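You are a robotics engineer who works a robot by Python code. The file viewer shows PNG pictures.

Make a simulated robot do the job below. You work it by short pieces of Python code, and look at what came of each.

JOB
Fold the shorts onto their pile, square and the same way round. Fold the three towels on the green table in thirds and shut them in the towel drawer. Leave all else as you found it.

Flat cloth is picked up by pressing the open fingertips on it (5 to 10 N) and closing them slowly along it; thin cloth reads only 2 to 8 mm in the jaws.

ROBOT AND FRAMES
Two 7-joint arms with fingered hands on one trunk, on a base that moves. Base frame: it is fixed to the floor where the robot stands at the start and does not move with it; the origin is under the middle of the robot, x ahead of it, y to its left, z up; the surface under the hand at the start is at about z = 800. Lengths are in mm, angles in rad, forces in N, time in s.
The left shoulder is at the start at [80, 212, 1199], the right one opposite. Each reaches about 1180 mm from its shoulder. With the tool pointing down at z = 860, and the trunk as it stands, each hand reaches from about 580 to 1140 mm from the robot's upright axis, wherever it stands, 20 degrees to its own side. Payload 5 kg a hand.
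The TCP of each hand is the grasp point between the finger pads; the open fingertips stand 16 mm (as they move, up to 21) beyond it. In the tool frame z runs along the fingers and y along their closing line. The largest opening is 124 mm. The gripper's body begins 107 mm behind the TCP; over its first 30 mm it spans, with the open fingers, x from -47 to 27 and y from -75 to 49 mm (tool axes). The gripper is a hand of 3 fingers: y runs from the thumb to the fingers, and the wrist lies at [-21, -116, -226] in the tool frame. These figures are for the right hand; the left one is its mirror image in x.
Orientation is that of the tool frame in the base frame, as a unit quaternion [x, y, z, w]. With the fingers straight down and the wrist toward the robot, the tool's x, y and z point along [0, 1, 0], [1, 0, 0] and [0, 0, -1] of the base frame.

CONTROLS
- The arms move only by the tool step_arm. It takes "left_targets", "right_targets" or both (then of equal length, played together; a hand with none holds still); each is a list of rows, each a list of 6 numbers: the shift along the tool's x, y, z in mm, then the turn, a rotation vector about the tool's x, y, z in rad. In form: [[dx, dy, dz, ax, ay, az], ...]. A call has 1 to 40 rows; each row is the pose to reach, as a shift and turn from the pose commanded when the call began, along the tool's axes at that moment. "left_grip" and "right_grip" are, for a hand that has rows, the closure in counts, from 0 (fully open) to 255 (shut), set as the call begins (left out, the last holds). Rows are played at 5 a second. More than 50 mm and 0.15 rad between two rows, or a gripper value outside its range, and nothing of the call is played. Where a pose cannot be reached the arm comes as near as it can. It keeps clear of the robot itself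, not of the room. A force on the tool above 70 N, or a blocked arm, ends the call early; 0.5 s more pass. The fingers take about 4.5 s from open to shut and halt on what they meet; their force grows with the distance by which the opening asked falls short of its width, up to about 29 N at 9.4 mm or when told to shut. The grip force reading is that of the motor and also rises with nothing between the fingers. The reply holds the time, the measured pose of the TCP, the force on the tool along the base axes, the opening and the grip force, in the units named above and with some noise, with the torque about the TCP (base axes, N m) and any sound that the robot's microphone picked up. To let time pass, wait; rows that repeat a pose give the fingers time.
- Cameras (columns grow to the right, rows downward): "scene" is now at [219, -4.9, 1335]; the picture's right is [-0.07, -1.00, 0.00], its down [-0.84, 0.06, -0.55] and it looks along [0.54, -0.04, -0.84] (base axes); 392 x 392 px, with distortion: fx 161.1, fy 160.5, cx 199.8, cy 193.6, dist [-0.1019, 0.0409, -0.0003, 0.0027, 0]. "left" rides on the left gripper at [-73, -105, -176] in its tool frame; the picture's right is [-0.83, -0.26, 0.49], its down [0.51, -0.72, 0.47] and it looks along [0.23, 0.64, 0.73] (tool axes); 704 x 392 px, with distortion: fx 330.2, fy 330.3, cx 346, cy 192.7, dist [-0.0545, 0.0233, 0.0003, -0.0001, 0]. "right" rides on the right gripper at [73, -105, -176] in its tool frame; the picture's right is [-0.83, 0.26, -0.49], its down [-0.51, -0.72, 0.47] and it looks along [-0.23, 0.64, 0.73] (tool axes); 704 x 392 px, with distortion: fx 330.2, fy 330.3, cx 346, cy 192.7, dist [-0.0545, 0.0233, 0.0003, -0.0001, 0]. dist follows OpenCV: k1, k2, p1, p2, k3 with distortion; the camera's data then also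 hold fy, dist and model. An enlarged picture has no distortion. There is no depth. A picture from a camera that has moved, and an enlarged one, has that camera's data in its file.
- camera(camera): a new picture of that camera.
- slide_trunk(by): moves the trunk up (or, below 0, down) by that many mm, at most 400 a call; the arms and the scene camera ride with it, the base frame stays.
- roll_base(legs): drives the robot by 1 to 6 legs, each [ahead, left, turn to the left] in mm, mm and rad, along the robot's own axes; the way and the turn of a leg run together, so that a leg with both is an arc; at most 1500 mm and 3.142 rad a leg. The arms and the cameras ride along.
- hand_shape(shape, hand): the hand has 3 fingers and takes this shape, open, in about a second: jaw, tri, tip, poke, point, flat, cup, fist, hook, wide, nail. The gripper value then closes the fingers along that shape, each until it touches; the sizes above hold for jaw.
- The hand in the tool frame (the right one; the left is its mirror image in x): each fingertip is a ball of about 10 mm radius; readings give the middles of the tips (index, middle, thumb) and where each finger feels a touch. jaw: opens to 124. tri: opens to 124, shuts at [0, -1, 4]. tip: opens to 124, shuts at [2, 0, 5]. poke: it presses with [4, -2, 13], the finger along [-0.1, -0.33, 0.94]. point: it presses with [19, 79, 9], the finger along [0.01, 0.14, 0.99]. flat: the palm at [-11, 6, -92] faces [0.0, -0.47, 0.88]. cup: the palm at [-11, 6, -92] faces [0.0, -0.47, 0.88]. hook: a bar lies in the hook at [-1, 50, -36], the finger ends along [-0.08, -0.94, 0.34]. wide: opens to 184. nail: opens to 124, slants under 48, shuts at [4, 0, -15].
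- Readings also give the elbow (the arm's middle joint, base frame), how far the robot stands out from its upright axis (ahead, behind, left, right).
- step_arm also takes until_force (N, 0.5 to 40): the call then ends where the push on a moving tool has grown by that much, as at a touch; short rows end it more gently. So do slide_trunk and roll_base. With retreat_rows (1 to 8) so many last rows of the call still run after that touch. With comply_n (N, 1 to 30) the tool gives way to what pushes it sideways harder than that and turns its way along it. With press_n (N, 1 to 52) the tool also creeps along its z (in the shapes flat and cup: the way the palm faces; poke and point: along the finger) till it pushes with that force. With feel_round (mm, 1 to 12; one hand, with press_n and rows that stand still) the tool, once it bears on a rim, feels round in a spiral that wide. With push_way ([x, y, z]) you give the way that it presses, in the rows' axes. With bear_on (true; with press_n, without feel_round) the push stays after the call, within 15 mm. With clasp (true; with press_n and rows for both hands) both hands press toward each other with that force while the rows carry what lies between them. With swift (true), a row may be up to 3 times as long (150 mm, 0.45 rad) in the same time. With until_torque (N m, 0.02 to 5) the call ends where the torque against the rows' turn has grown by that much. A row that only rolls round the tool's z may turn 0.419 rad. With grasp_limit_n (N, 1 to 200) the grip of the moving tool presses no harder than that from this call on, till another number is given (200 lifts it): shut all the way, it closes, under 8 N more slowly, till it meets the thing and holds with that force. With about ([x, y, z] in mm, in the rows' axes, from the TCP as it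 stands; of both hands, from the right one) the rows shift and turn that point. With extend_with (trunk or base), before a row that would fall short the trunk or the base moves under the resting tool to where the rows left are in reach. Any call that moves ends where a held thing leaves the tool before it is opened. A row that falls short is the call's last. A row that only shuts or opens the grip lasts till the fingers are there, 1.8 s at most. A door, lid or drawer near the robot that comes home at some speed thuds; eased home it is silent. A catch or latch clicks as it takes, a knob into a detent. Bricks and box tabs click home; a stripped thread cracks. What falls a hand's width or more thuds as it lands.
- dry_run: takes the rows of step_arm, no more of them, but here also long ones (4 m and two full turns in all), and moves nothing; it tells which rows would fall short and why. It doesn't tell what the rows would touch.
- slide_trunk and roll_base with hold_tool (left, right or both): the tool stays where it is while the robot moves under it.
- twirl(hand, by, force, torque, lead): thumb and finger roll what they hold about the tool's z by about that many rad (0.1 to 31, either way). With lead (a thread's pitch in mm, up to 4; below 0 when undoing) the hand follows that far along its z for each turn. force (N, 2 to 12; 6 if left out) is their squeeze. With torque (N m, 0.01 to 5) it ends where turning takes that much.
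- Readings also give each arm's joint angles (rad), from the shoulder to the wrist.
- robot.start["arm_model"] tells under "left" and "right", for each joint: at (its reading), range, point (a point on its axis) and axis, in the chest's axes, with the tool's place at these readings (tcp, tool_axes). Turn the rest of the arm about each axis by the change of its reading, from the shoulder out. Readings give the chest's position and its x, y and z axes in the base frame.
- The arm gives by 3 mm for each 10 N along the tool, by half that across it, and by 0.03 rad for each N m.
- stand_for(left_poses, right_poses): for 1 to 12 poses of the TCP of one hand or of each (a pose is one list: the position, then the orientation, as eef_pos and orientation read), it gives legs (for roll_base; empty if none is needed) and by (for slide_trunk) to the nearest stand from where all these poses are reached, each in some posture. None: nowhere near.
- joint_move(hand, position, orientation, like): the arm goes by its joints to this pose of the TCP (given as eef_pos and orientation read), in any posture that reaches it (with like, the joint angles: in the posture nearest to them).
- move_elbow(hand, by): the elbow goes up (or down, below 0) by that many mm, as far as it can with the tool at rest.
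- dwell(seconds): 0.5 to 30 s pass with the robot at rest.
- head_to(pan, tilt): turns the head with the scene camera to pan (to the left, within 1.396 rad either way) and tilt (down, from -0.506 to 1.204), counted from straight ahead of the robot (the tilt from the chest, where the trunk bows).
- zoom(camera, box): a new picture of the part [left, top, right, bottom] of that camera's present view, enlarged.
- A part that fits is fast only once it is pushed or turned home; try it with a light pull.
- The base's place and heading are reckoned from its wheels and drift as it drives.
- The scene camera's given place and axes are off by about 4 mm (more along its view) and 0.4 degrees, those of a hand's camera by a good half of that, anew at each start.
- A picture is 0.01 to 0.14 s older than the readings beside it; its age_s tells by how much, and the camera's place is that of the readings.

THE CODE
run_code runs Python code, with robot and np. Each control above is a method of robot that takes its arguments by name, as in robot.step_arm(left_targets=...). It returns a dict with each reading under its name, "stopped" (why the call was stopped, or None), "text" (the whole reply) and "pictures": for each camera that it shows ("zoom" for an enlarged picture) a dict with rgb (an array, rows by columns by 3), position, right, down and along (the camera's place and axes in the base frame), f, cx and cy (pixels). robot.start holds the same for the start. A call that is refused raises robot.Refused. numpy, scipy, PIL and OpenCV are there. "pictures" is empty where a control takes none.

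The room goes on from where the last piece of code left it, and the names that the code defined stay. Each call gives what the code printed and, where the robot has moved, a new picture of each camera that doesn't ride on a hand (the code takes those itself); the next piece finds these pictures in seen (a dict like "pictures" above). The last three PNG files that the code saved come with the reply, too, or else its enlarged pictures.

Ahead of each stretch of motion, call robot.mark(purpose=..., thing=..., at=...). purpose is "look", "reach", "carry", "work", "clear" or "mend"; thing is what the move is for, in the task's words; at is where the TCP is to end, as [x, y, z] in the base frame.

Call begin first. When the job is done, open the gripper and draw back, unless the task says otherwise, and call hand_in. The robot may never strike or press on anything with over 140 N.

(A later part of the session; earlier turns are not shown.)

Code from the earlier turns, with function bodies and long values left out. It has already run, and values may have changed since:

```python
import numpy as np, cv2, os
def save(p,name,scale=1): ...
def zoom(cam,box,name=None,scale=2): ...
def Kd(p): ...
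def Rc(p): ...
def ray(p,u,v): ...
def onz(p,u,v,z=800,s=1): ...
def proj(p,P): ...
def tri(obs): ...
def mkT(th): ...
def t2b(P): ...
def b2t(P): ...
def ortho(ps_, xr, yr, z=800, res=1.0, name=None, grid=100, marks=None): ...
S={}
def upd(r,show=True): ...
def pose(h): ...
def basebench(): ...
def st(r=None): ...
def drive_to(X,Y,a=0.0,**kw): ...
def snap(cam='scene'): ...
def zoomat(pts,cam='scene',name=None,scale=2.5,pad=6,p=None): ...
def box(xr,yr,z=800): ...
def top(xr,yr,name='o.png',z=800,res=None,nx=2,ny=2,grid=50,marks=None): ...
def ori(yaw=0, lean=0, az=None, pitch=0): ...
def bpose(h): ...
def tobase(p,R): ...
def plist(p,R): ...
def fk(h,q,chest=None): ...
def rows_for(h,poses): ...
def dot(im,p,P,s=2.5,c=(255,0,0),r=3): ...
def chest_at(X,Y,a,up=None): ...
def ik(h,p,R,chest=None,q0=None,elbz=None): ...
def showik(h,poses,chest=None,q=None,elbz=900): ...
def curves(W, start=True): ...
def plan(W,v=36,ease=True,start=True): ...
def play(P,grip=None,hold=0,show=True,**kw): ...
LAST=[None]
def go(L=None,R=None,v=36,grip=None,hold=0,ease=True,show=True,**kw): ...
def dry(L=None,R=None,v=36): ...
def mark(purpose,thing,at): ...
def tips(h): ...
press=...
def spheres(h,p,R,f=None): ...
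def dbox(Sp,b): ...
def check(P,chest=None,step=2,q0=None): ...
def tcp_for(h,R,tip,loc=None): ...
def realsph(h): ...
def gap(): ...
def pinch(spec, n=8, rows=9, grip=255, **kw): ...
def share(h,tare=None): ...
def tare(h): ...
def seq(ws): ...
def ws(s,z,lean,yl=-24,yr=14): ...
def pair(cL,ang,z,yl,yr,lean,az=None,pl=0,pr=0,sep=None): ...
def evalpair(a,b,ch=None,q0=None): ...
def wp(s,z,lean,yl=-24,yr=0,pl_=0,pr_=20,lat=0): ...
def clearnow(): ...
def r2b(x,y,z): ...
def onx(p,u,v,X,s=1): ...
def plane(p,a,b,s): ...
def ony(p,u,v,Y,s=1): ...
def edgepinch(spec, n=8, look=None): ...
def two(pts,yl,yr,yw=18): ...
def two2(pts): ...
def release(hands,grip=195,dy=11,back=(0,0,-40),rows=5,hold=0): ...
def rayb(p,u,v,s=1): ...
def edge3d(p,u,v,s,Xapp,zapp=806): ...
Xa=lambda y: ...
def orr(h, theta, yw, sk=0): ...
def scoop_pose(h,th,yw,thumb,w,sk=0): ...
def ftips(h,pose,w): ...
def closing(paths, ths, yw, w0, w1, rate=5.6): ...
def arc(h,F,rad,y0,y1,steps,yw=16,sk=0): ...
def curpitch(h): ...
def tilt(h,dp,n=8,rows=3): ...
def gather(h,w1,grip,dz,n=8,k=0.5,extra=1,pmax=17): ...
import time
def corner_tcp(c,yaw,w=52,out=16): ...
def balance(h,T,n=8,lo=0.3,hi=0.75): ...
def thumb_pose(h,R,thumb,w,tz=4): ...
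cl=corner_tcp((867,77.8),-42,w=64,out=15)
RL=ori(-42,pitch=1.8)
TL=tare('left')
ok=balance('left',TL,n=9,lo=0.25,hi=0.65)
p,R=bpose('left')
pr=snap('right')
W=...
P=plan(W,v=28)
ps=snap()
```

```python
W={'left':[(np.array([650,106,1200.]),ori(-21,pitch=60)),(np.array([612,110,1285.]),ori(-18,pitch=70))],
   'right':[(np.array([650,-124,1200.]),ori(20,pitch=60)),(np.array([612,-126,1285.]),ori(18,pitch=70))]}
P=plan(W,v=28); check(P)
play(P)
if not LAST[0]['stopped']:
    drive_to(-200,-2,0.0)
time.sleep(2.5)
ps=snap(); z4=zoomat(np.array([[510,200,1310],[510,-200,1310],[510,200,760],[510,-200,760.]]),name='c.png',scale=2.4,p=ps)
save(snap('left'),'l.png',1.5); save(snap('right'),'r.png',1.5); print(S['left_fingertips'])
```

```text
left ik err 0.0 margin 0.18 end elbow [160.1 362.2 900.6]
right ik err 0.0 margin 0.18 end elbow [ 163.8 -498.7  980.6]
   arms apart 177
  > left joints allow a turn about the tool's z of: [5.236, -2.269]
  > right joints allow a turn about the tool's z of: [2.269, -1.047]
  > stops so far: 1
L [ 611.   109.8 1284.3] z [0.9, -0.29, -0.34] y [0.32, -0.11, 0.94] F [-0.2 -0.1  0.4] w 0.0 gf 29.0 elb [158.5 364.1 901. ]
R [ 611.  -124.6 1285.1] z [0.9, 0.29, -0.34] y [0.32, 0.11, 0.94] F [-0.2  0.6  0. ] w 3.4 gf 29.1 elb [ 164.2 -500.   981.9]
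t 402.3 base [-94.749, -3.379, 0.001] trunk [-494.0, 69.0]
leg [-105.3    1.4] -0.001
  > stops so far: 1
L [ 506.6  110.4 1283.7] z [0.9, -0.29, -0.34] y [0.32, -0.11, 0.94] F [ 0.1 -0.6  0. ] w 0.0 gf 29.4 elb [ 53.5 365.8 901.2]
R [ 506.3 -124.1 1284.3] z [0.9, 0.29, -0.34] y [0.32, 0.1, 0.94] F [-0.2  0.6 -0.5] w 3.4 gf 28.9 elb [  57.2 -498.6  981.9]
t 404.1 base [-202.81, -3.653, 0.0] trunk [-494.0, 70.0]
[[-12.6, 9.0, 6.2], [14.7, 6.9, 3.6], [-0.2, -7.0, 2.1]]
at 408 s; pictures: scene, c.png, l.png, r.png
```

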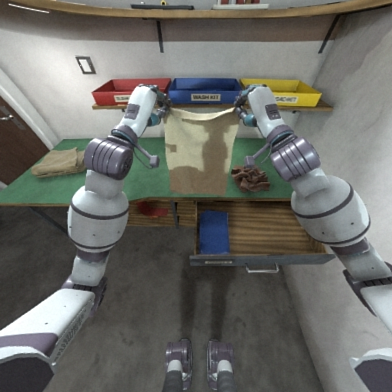

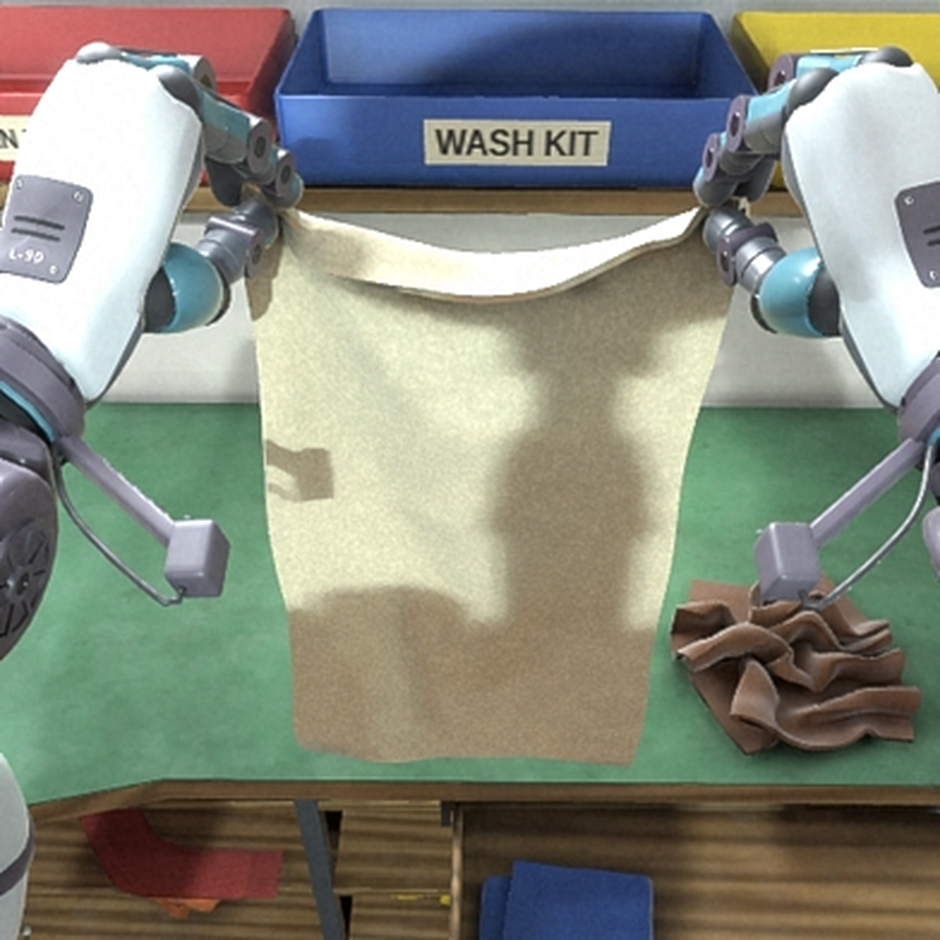

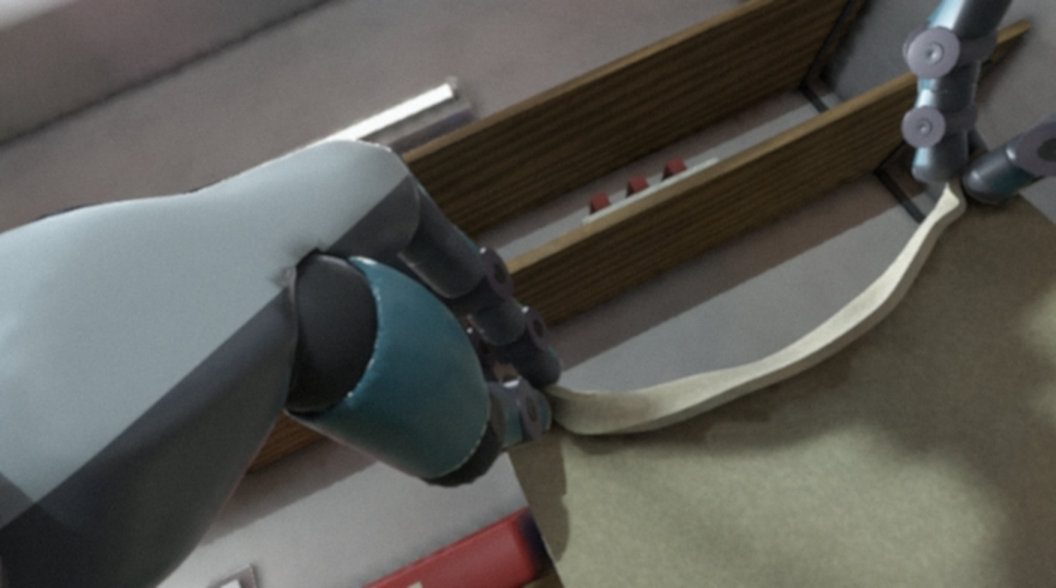

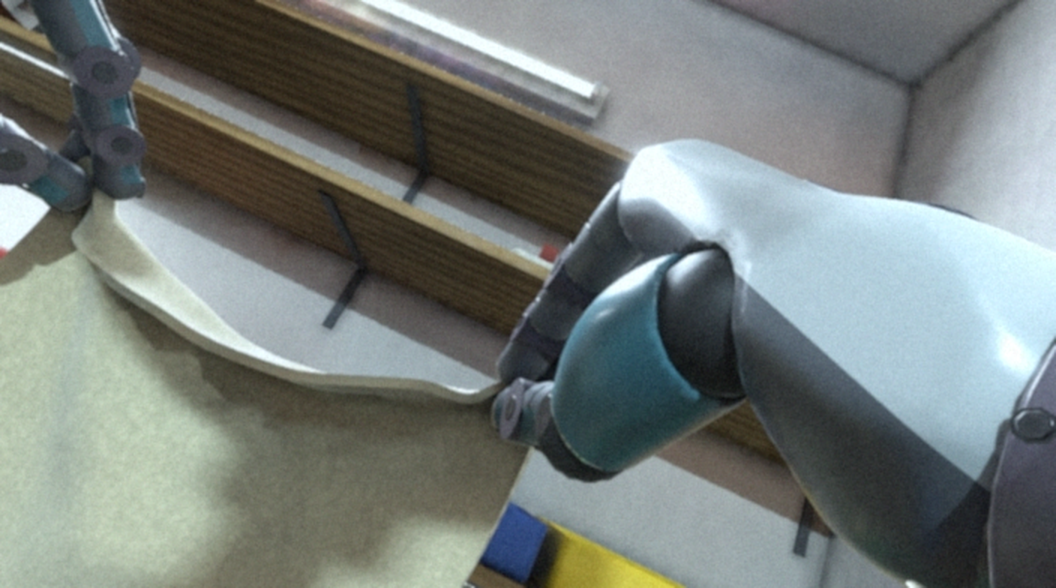

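```python
for nm,(u,v) in {'BL':(297,748),'BM':(460,760),'BR':(632,765),'TL':(247,300),'TR':(730,300),'ML':(265,500),'MR':(681,500)}.items():
    print(nm,[np.round(onx(z4,u,v,X,2.4)).tolist() for X in (500,520,540)])
print('table edge',np.round(b2t(onz(z4,600,781,802,2.4))))
```

```text
BL [[500.0, 140.0, 886.0], [520.0, 145.0, 864.0], [540.0, 151.0, 842.0]]
BM [[500.0, 13.0, 872.0], [520.0, 13.0, 849.0], [540.0, 14.0, 826.0]]
BR [[500.0, -124.0, 865.0], [520.0, -129.0, 842.0], [540.0, -134.0, 819.0]]
TL [[500.0, 118.0, 1233.0], [520.0, 123.0, 1224.0], [540.0, 127.0, 1216.0]]
TR [[500.0, -133.0, 1233.0], [520.0, -138.0, 1224.0], [540.0, -143.0, 1215.0]]
ML [[500.0, 128.0, 1112.0], [520.0, 133.0, 1099.0], [540.0, 138.0, 1085.0]]
MR [[500.0, -126.0, 1112.0], [520.0, -131.0, 1098.0], [540.0, -136.0, 1085.0]]
table edge [ 537. -108.  802.]
at 408 s; pictures: none, as the robot has not moved
```

```python
yl,yr=114,-128
W=two([(498,1235,67),(501,1186,64),(565,1174,61),(660,1140,57),(732,1080,52),(795,1000,46),(845,942,43),(886,902,42)],yl,yr)
P=plan(W,v=26); check(P)
mark('work','cream towel',[886,yl,902])
if dry(W['left'],W['right'],v=26): play(P)
T=top((420,950),(-260,260),'o.png',z=803,nx=2,ny=2)
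pl=snap('left'); pr=snap('right'); save(pl,'l.png',1.4); save(pr,'r.png',1.4)
```

```text
left ik err 0.0 margin 0.17 end elbow [ 244.2  321.8 1056.9]
right ik err 0.0 margin 0.17 end elbow [ 249.8 -343.7 1076.2]
   arms apart 179
dry 24 rows: every row is in reach
  > left joints allow a turn about the tool's z of: [0.0, 0.0]
  > right joints allow a turn about the tool's z of: [1.92, -0.698]
  > stops so far: 1
L [884.4 114.1 903.1] z [0.64, -0.21, -0.74] y [0.71, -0.22, 0.67] F [-0.1 -0.9  0.6] w 0.0 gf 28.6 elb [ 241.5  319.5 1053. ]
R [ 884.8 -128.4  902. ] z [0.64, 0.21, -0.74] y [0.7, 0.23, 0.67] F [-0.3  1.5  0.5] w 3.4 gf 28.6 elb [ 248.6 -344.2 1076. ]
t 413.1 base [-202.943, -3.702, 0.002] trunk [-494.0, 70.0]
at 414 s; pictures: scene, o.png, l.png, r.png
```

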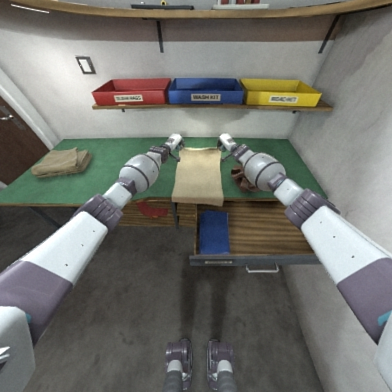

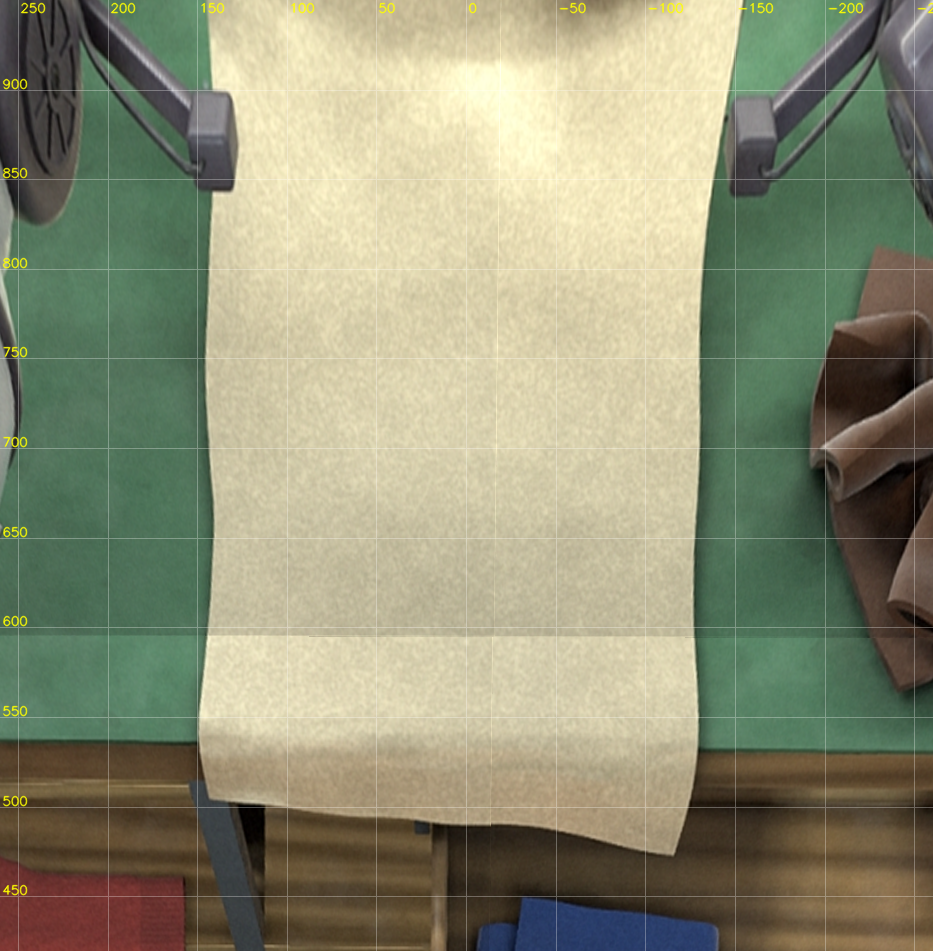

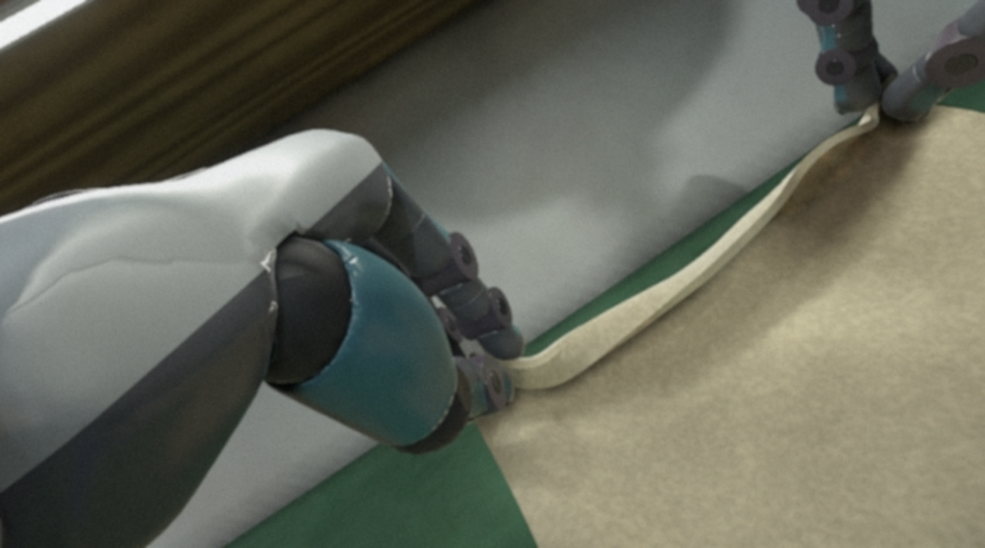

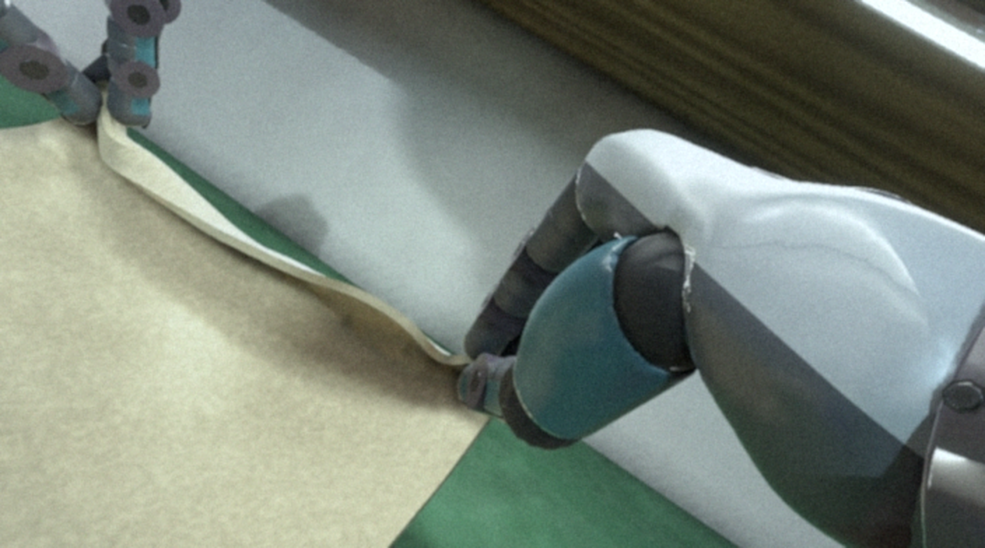

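```python
W={'left':[(np.array([884.5,114,897.]),ori(-18,pitch=44))],'right':[(np.array([913,-125,896.]),ori(18,pitch=46))]}
P=plan(W,v=12); check(P)
if dry(W['left'],W['right'],v=12): play(P)
T=top((420,950),(-260,260),'o.png',z=803,nx=2,ny=2)
pl=snap('left'); pr=snap('right'); save(pl,'l.png',1.4); save(pr,'r.png',1.4)
```

```text
left ik err 0.0 margin 0.69 end elbow [ 240.4  319.4 1052.1]
right ik err 0.0 margin 0.50 end elbow [ 268.2 -292.1 1088.3]
   arms apart 181
dry 3 rows: every row is in reach
  > left joints allow a turn about the tool's z of: [0.0, 0.0]
  > right joints allow a turn about the tool's z of: [0.175, -0.349]
  > stops so far: 1
L [885.3 113.7 896.8] z [0.66, -0.21, -0.72] y [0.69, -0.23, 0.69] F [-0.5 -0.6  0.7] w 0.0 gf 28.7 elb [ 242.3  321.3 1055.9]
R [ 913.  -125.5  896.1] z [0.68, 0.22, -0.7] y [0.66, 0.21, 0.72] F [-0.4  1.5  0.4] w 3.4 gf 28.9 elb [ 267.9 -292.7 1087. ]
t 415.2 base [-202.943, -3.702, 0.0] trunk [-494.0, 70.0]
at 416 s; pictures: scene, o.png, l.png, r.png
```

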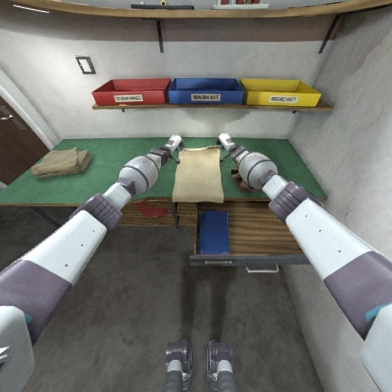

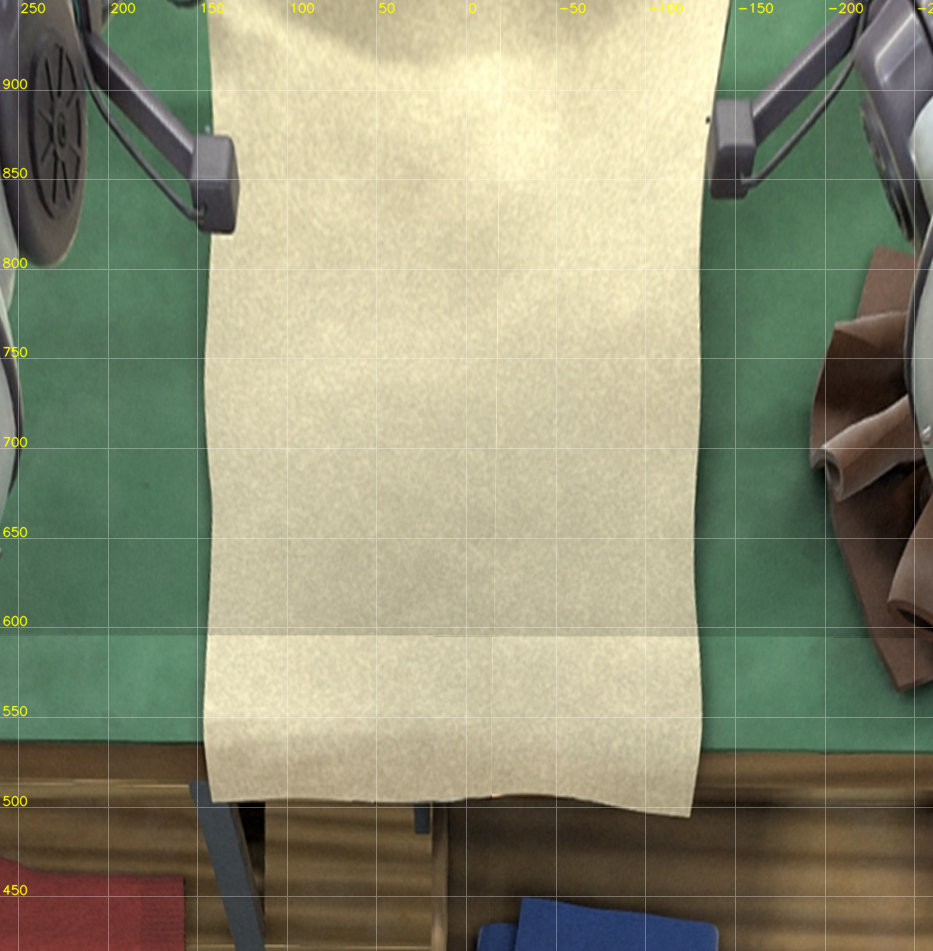

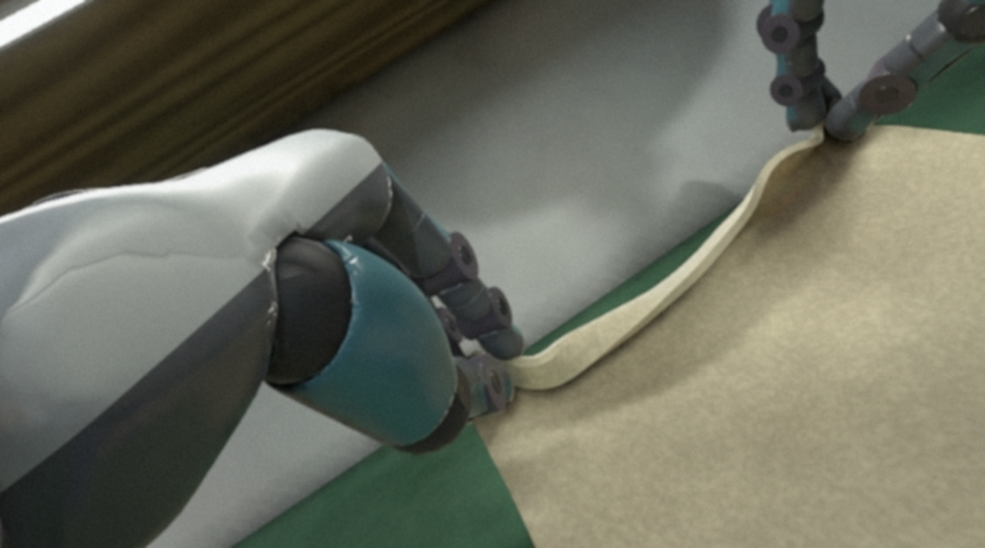

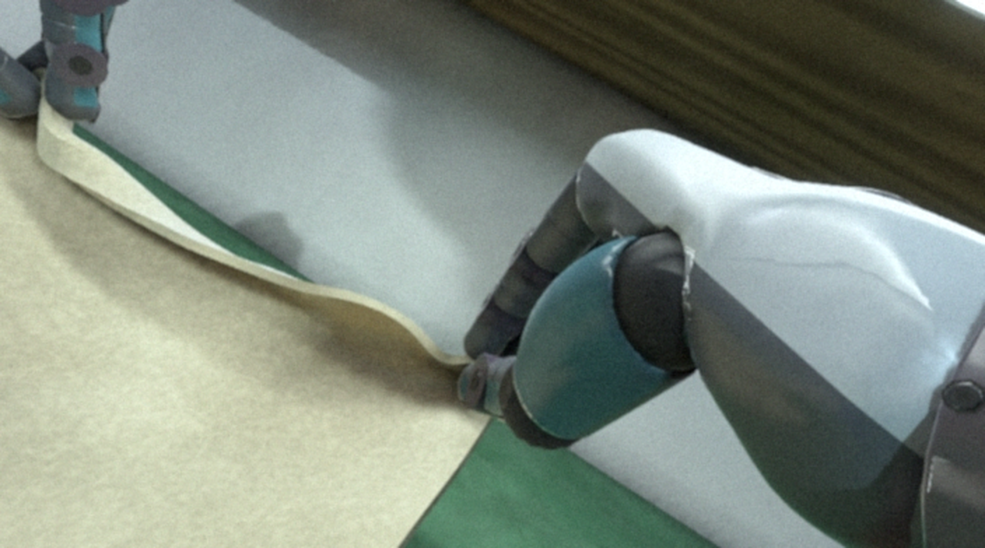

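```python
W={'left':[(np.array([x,y,z],float),ori(-18,pitch=p)) for x,y,z,p in [(848,117,890,43),(785,122,886,42),(725,126,868,42),(697,128,846,42)]],
   'right':[(np.array([x,y,z],float),ori(18,pitch=p)) for x,y,z,p in [(862,-122,896,44),(785,-118,892,42),(708,-114,872,42),(672,-112,846,42)]]}
P=plan(W,v=26); check(P)
mark('work','cream towel',[697,128,846])
play(P)
T=top((440,900),(-220,240),'o.png',z=806,nx=2,ny=2)
pl=snap('left'); pr=snap('right'); save(pl,'l.png',1.6); save(pr,'r.png',1.6)
```

```text
left ik err 0.0 margin 0.70 end elbow [ 58.8 359.8 901.8]
right ik err 0.0 margin 0.64 end elbow [  59.7 -408.4  921.9]
   ('left', 'table') (20, 'row', 10, 'sph', 11)
   ('right', 'table') (20, 'row', 10, 'sph', 11)
   arms apart 178
  > left joints allow a turn about the tool's z of: [0.524, -3.84]
  > right joints allow a turn about the tool's z of: [3.665, -5.236]
  > stops so far: 1
L [696.8 127.6 845.2] z [0.64, -0.21, -0.74] y [0.71, -0.22, 0.67] F [-0.4 -0.6  0.5] w 0.0 gf 28.9 elb [ 55.9 351.5 897. ]
R [ 671.9 -112.4  846. ] z [0.64, 0.21, -0.74] y [0.7, 0.23, 0.67] F [-0.2  1.5  0.5] w 3.4 gf 28.7 elb [  58.4 -409.2  921.8]
t 418.6 base [-202.901, -3.611, 0.0] trunk [-494.0, 70.0]
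at 420 s; pictures: scene, o.png, l.png, r.png
```

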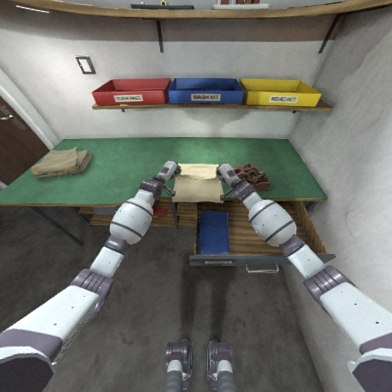

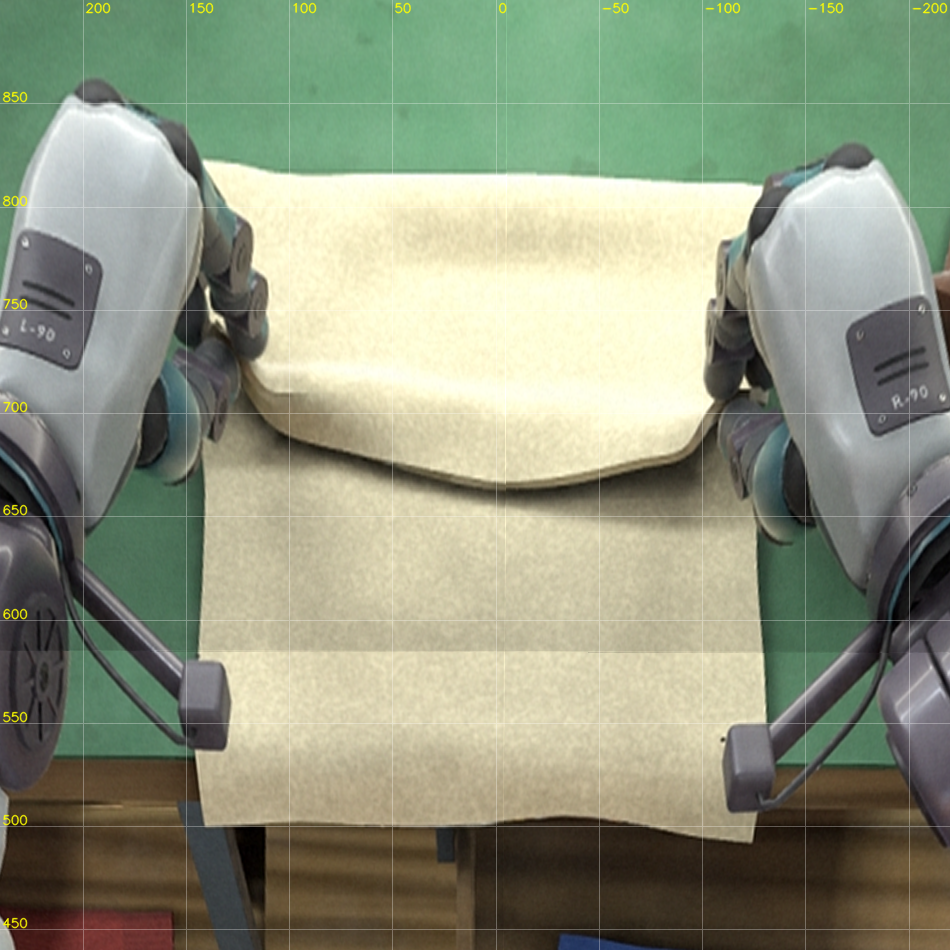

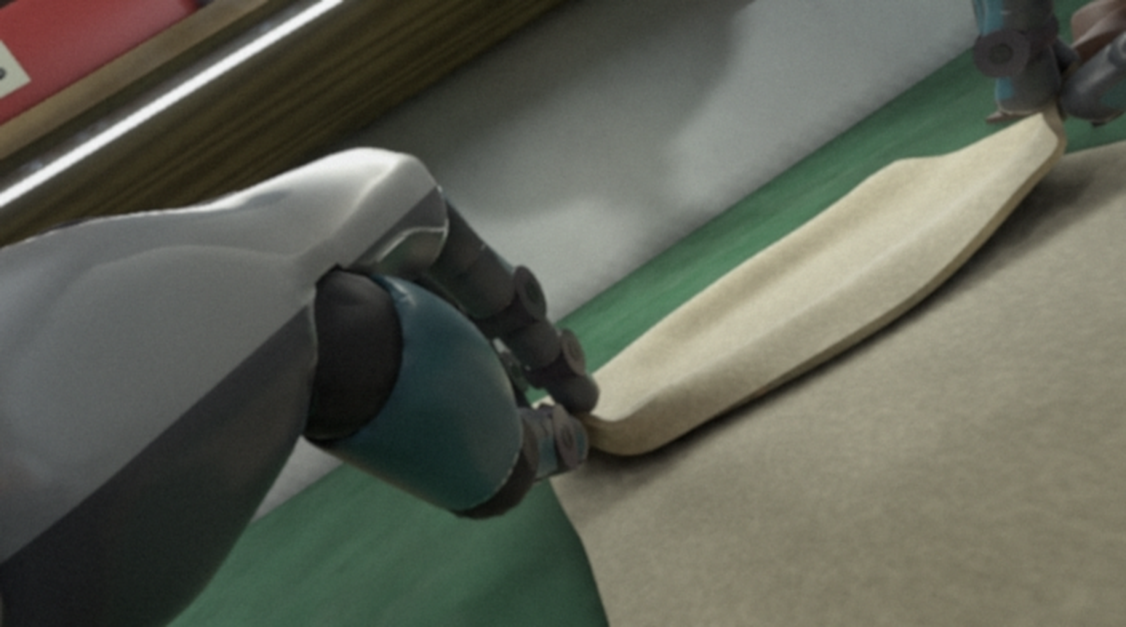

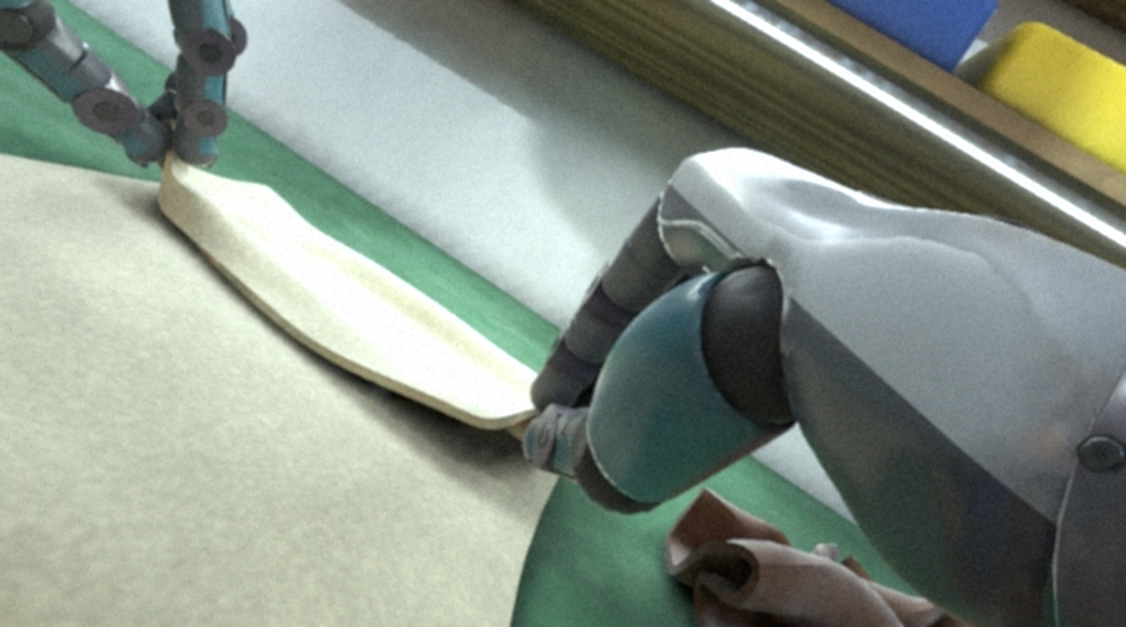

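```python
W={'left':[(np.array([684,128,848.]),ori(-18,pitch=43)),(np.array([675,129,838.]),ori(-18,pitch=44))],'right':[(np.array([667,-113,843.]),ori(18,pitch=43)),(np.array([664,-114,837.]),ori(18,pitch=44))]}
go(W['left'],W['right'],v=12,show=False)
mark('clear','cream towel',[520,122,880])
release(['left','right'],grip=200,dy=9,rows=4)
W={'left':[(np.array([650,130,866.]),ori(-18,pitch=44)),(np.array([590,128,885.]),orr('left',45,16)),(np.array([515,124,872.]),orr('left',48,16))],
   'right':[(np.array([640,-115,866.]),ori(18,pitch=44)),(np.array([585,-113,885.]),orr('right',45,16)),(np.array([515,-109,872.]),orr('right',48,16))]}
go(W['left'],W['right'],v=30,grip=170)
T=top((440,900),(-220,240),'o.png',z=806,nx=2,ny=2)
pl=snap('left'); pr=snap('right'); save(pl,'l.png',1.6); save(pr,'r.png',1.6)
```

```text
> left joints allow a turn about the tool's z of: [2.443, -3.142]
  > right joints allow a turn about the tool's z of: [3.142, -5.236]
  > stops so far: 1
L [515.4 124.4 872.7] z [0.71, -0.28, -0.64] y [0.67, 0.0, 0.74] F [-0.1 -0.3  0.7] w 39.1 gf 0.1 elb [-142.4  294.8  834. ]
R [ 514.9 -108.7  872. ] z [0.71, 0.28, -0.65] y [0.67, 0.0, 0.74] F [-0.2  1.2  0.3] w 39.4 gf 0.1 elb [-121.7 -358.8  848.9]
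t 428.1 base [-202.901, -3.611, 0.002] trunk [-494.0, 70.0]
at 428 s; pictures: scene, o.png, l.png, r.png
```

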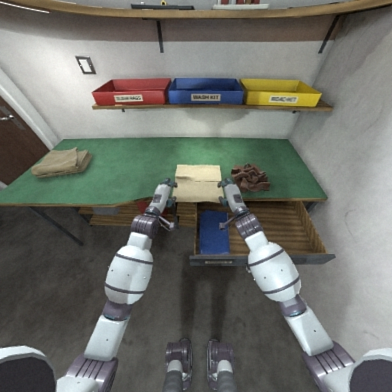

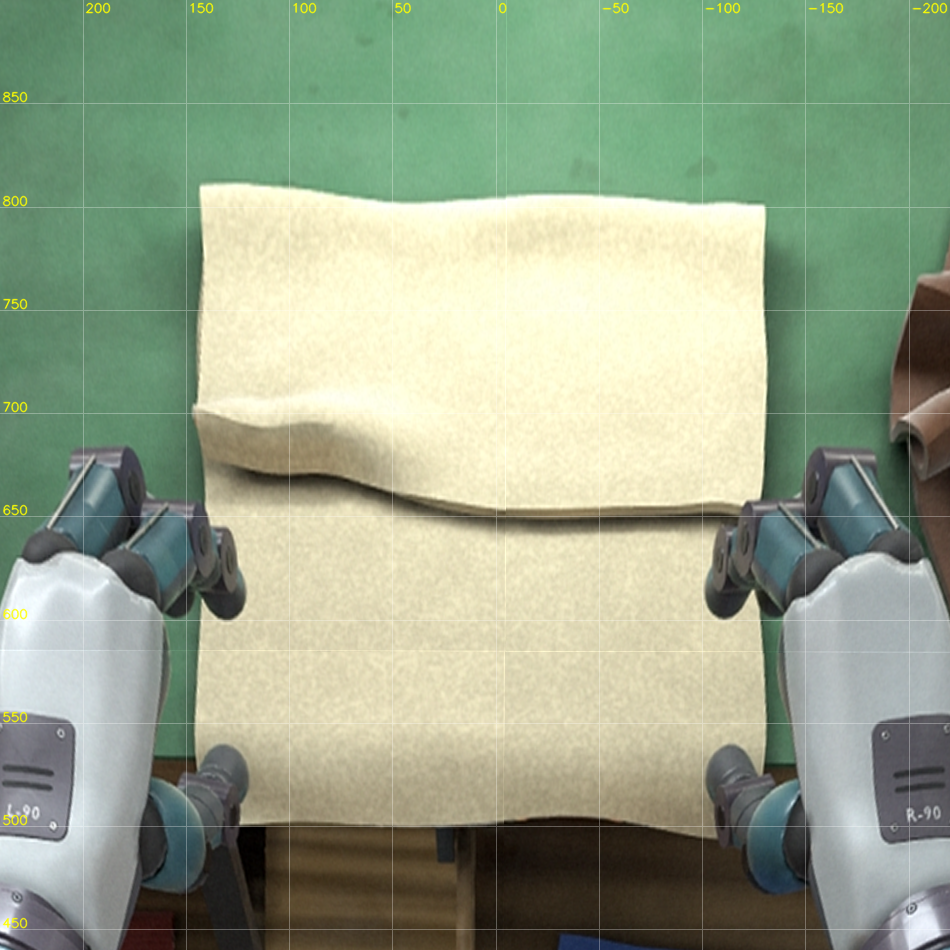

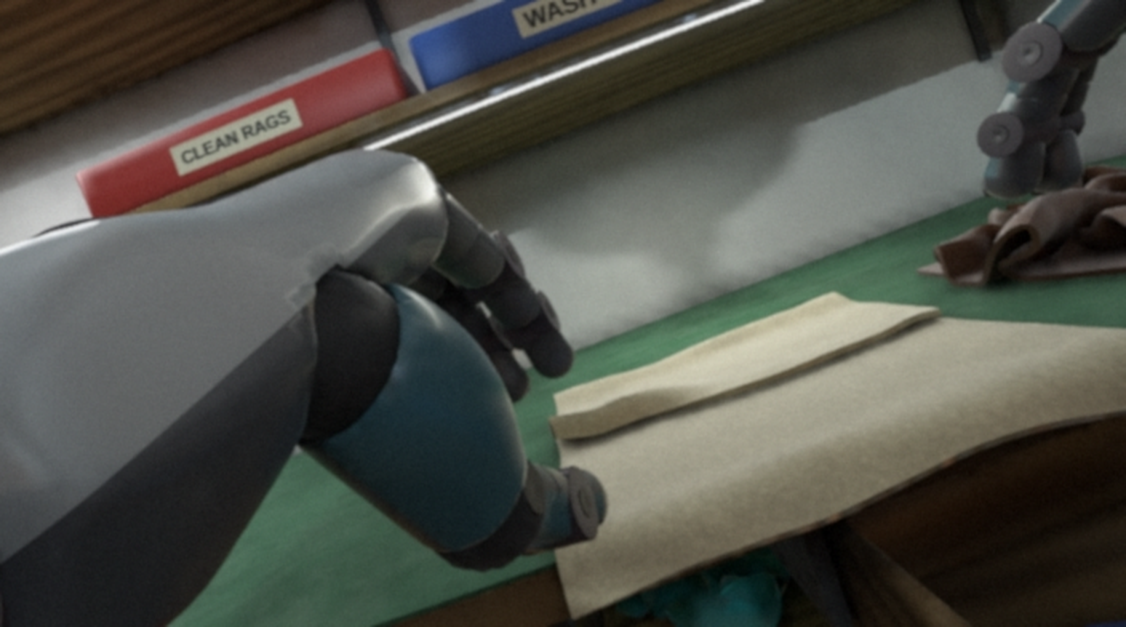

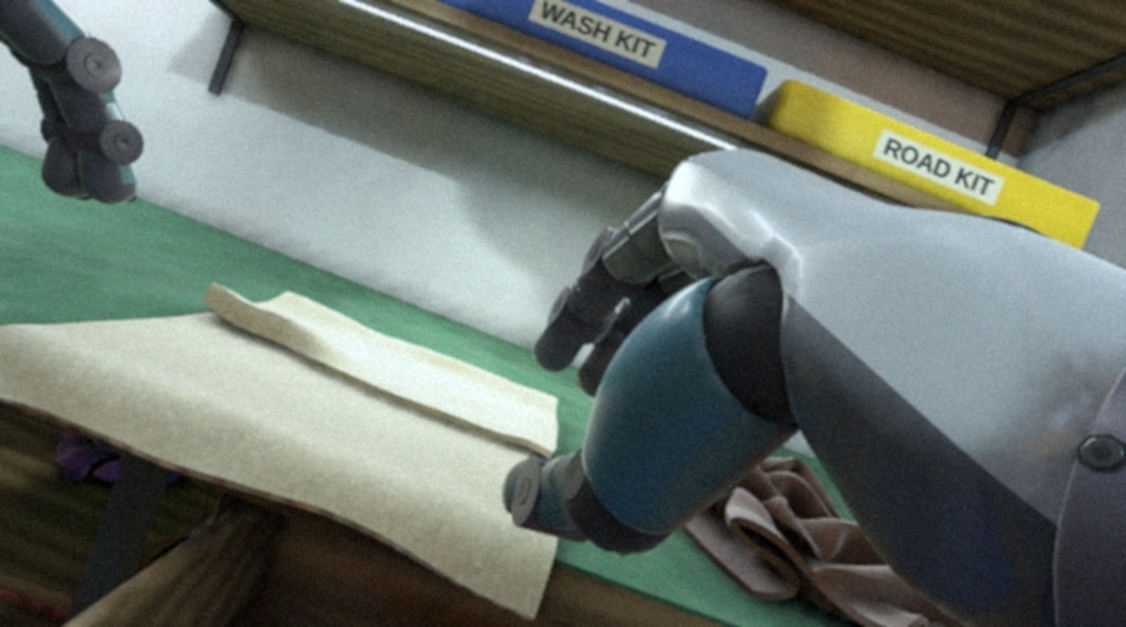

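```python
pz=zoomat(box((640,740),(40,160),815),name='c.png',scale=2)
z1=zoom('right',[110,150,230,240],'a.png',1.4); z2=zoom('left',[320,220,480,310],'b.png',1.4)
X,e=tri([(pl,550,417,1.6),(pr,213,283,1.6)]); print('crest',b2t(X),e)
X,e=tri([(pl,557,437,1.6),(pr,205,303,1.6)]); print('tip',b2t(X),e)
for p,pts in [(pl,[(575,617),(680,581),(850,514),(1000,447),(1120,414)]),(pr,[(5,402),(150,457),(300,509),(430,562),(532,616)])]:
    oc=b2t(snap()['position'])
    Xa=lambda y: np.interp(y,[-125,-100,-50,0,50,100,142],[492,495,504,503,500,501,500])
    for u,v in pts: print(edge3d(p,u,v,1.6,Xa))
```

```text
crest [677.9 141.  835.5] [0.0, 0.0]
tip [677.4 141.3 820.1] [0.2, 0.2]
(array([509.7, 143.3, 793.9]), array([500.1, 140.6, 806. ]))
(array([512.2,  98.5, 791.8]), array([500.9,  96.3, 806. ]))
(array([510.9,  24.9, 794.2]), array([501.5,  24.4, 806. ]))
(array([509.2, -40.2, 799.2]), array([503.8, -39.8, 806. ]))
(array([504.2, -84.7, 798.1]), array([498. , -83.7, 806. ]))
(array([505.2,  97.9, 800.7]), array([500.9,  97.1, 806. ]))
(array([504.6,  36.3, 801.4]), array([500.9,  36. , 806. ]))
(array([505.6, -26.3, 803.4]), array([503.5, -26.2, 806. ]))
(array([497.6, -81.9, 806.9]), array([498.3, -82. , 806. ]))
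(array([ 494.5, -125.1,  802.9]), array([ 492. , -124.5,  806. ]))
at 428 s; pictures: c.png, a.png, b.png
```

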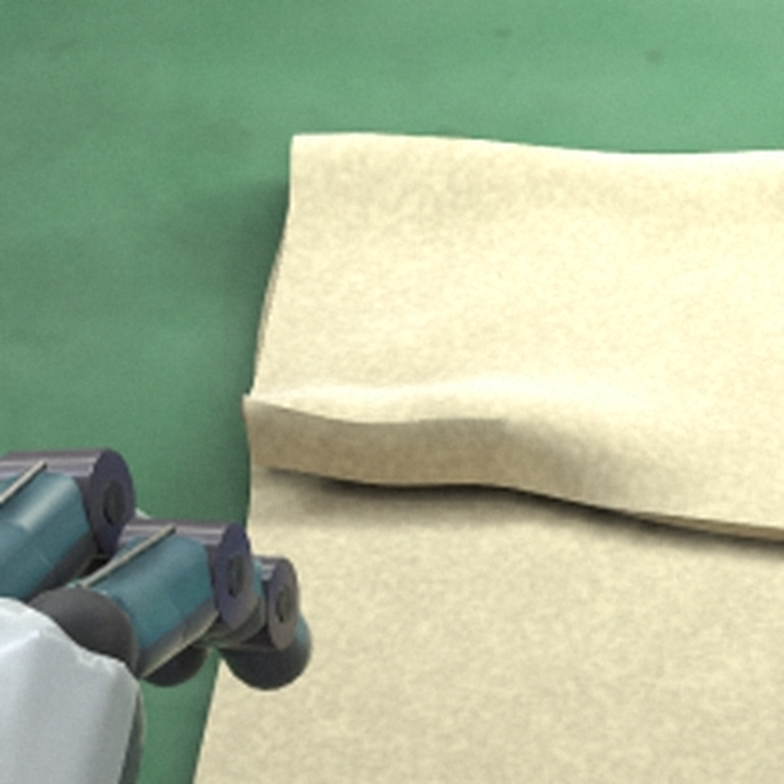

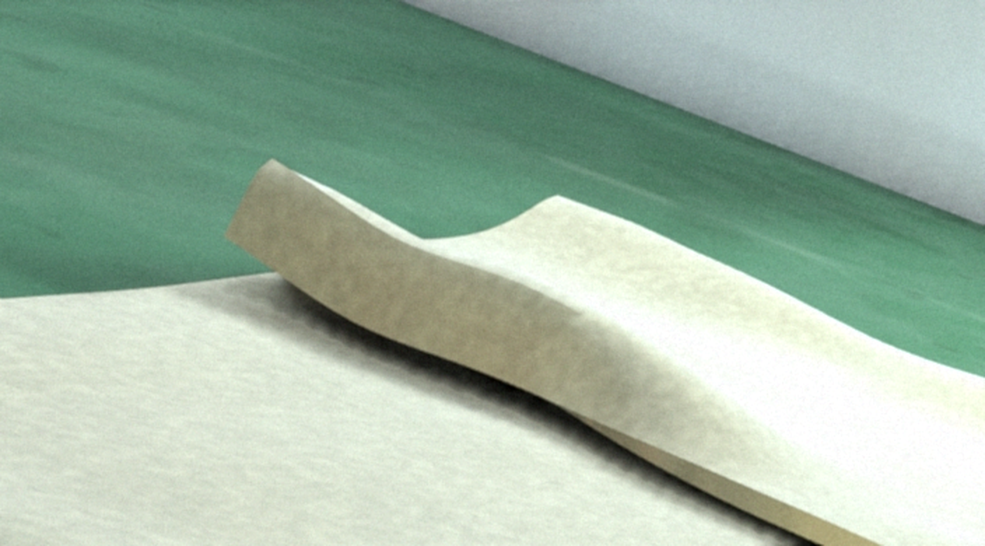

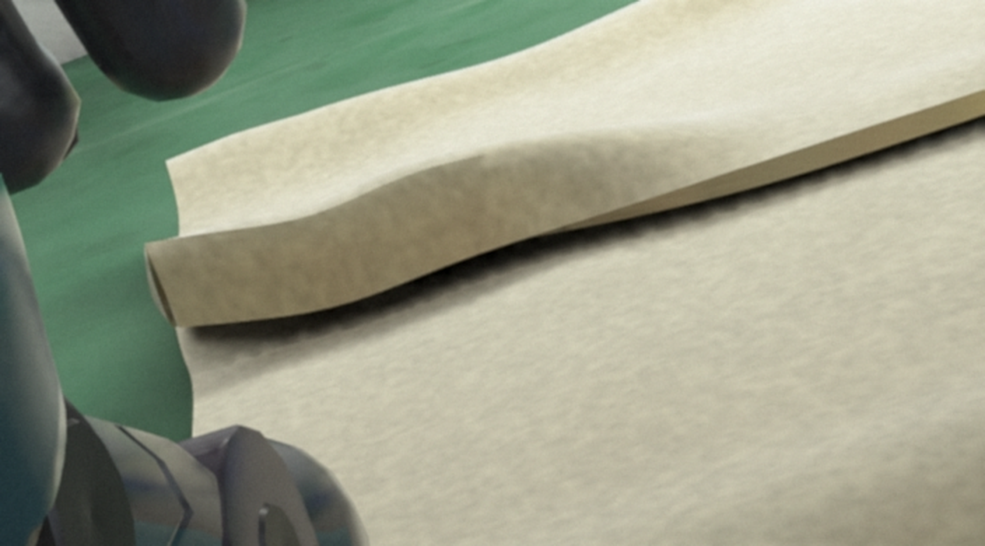

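```python
TH_={'left':48,'right':48}; yw=16
paths={'left':[(48,(519,122,776)),(24,(515,122,791)),(0,(516,122,809))],'right':[(48,(512,-104,780)),(24,(511,-104,796)),(0,(512,-104,812))]}
for h in paths:
    for w_,t in paths[h]: print(h,w_,ftips(h,scoop_pose(h,48,16,t,w_),w_).tolist())
W={'left':[scoop_pose('left',48,16,(482,122,812),48),scoop_pose('left',48,16,(488,122,781),48),scoop_pose('left',48,16,(504,122,776),48),scoop_pose('left',48,16,(519,122,776),48)],
   'right':[scoop_pose('right',48,16,(472,-105,815),48),scoop_pose('right',48,16,(476,-104,785),48),scoop_pose('right',48,16,(494,-104,780),48),scoop_pose('right',48,16,(512,-104,780),48)]}
P=plan(W,v=16); print(len(P['left'])); check(P); print(tips('left'),tips('right'))
```

```text
left 48 [[563.0, 113.0, 828.0], [569.0, 137.0, 822.0], [519.0, 122.0, 776.0]]
left 24 [[543.0, 113.0, 825.0], [549.0, 137.0, 819.0], [515.0, 122.0, 791.0]]
left 0 [[528.0, 113.0, 825.0], [534.0, 137.0, 820.0], [516.0, 122.0, 809.0]]
right 48 [[556.0, -95.0, 832.0], [562.0, -119.0, 826.0], [512.0, -104.0, 780.0]]
right 24 [[539.0, -95.0, 830.0], [545.0, -119.0, 824.0], [511.0, -104.0, 796.0]]
right 0 [[524.0, -95.0, 828.0], [530.0, -119.0, 823.0], [512.0, -104.0, 812.0]]
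8
left ik err 0.0 margin 0.56 end elbow [-128.5  295.3  834.3]
right ik err 0.0 margin 0.55 end elbow [-122.7 -325.6  840.2]
   ('left', 'table') (15, 'row', 7, 'sph', 11)
   ('right', 'drawerfront') (14, 'row', 7, 'sph', 18)
   ('right', 'table') (22, 'row', 7, 'sph', 11)
   ('right', 'handle') (47, 'row', 7, 'sph', 18)
   ('right', 'drawerfront2') (40, 'row', 7, 'sph', 18)
   arms apart 141
[[537.6 115.4 892.6]
 [542.8 138.4 888.4]
 [498.4 122.7 847.3]] [[ 537.2  -99.7  892.4]
 [ 541.2 -122.4  888.4]
 [ 496.6 -107.5  846.3]]
at 428 s; pictures: none, as the robot has not moved
```

```python
mark('reach','cream towel near corners',[525,122,818])
play(P,grip=155,show=False)
if not LAST[0]['stopped']:
    print(S['left_gripper_width'],S['right_gripper_width'])
    play(closing(paths,TH_,16,48,0),grip=255,hold=3)
else: st(LAST[0])
print(S['left_fingertips'],S['right_fingertips'])
z1=zoom('left',[260,170,460,340],'a.png',1.4); z2=zoom('right',[240,170,440,340],'b.png',1.4)
T=top((440,900),(-220,240),'o.png',z=806,nx=2,ny=2)
```

```text
47.1 47.4
  > left joints allow a turn about the tool's z of: [2.443, -0.698]
  > right joints allow a turn about the tool's z of: [3.491, -2.618]
  > stops so far: 1
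L [519.5 123.2 819.4] z [0.72, -0.28, -0.64] y [0.66, -0.0, 0.75] F [ 0.  -1.9  1.3] w 0.0 gf 28.8 elb [-147.   294.7  833.9]
R [ 516.1 -104.7  822.2] z [0.72, 0.27, -0.64] y [0.66, -0.0, 0.75] F [0.3 2.9 0.7] w 0.0 gf 29.5 elb [-137.6 -326.2  838.9]
t 433.1 base [-202.901, -3.611, 0.002] trunk [-494.0, 70.0]
[[-6.8, 8.8, 6.6], [16.1, 6.0, 5.0], [-0.1, -7.9, 3.8]] [[9.9, 6.3, 4.9], [-18.3, 3.1, 3.6], [-0.6, -11.9, 4.1]]
at 433 s; pictures: scene, a.png, b.png, o.png
```

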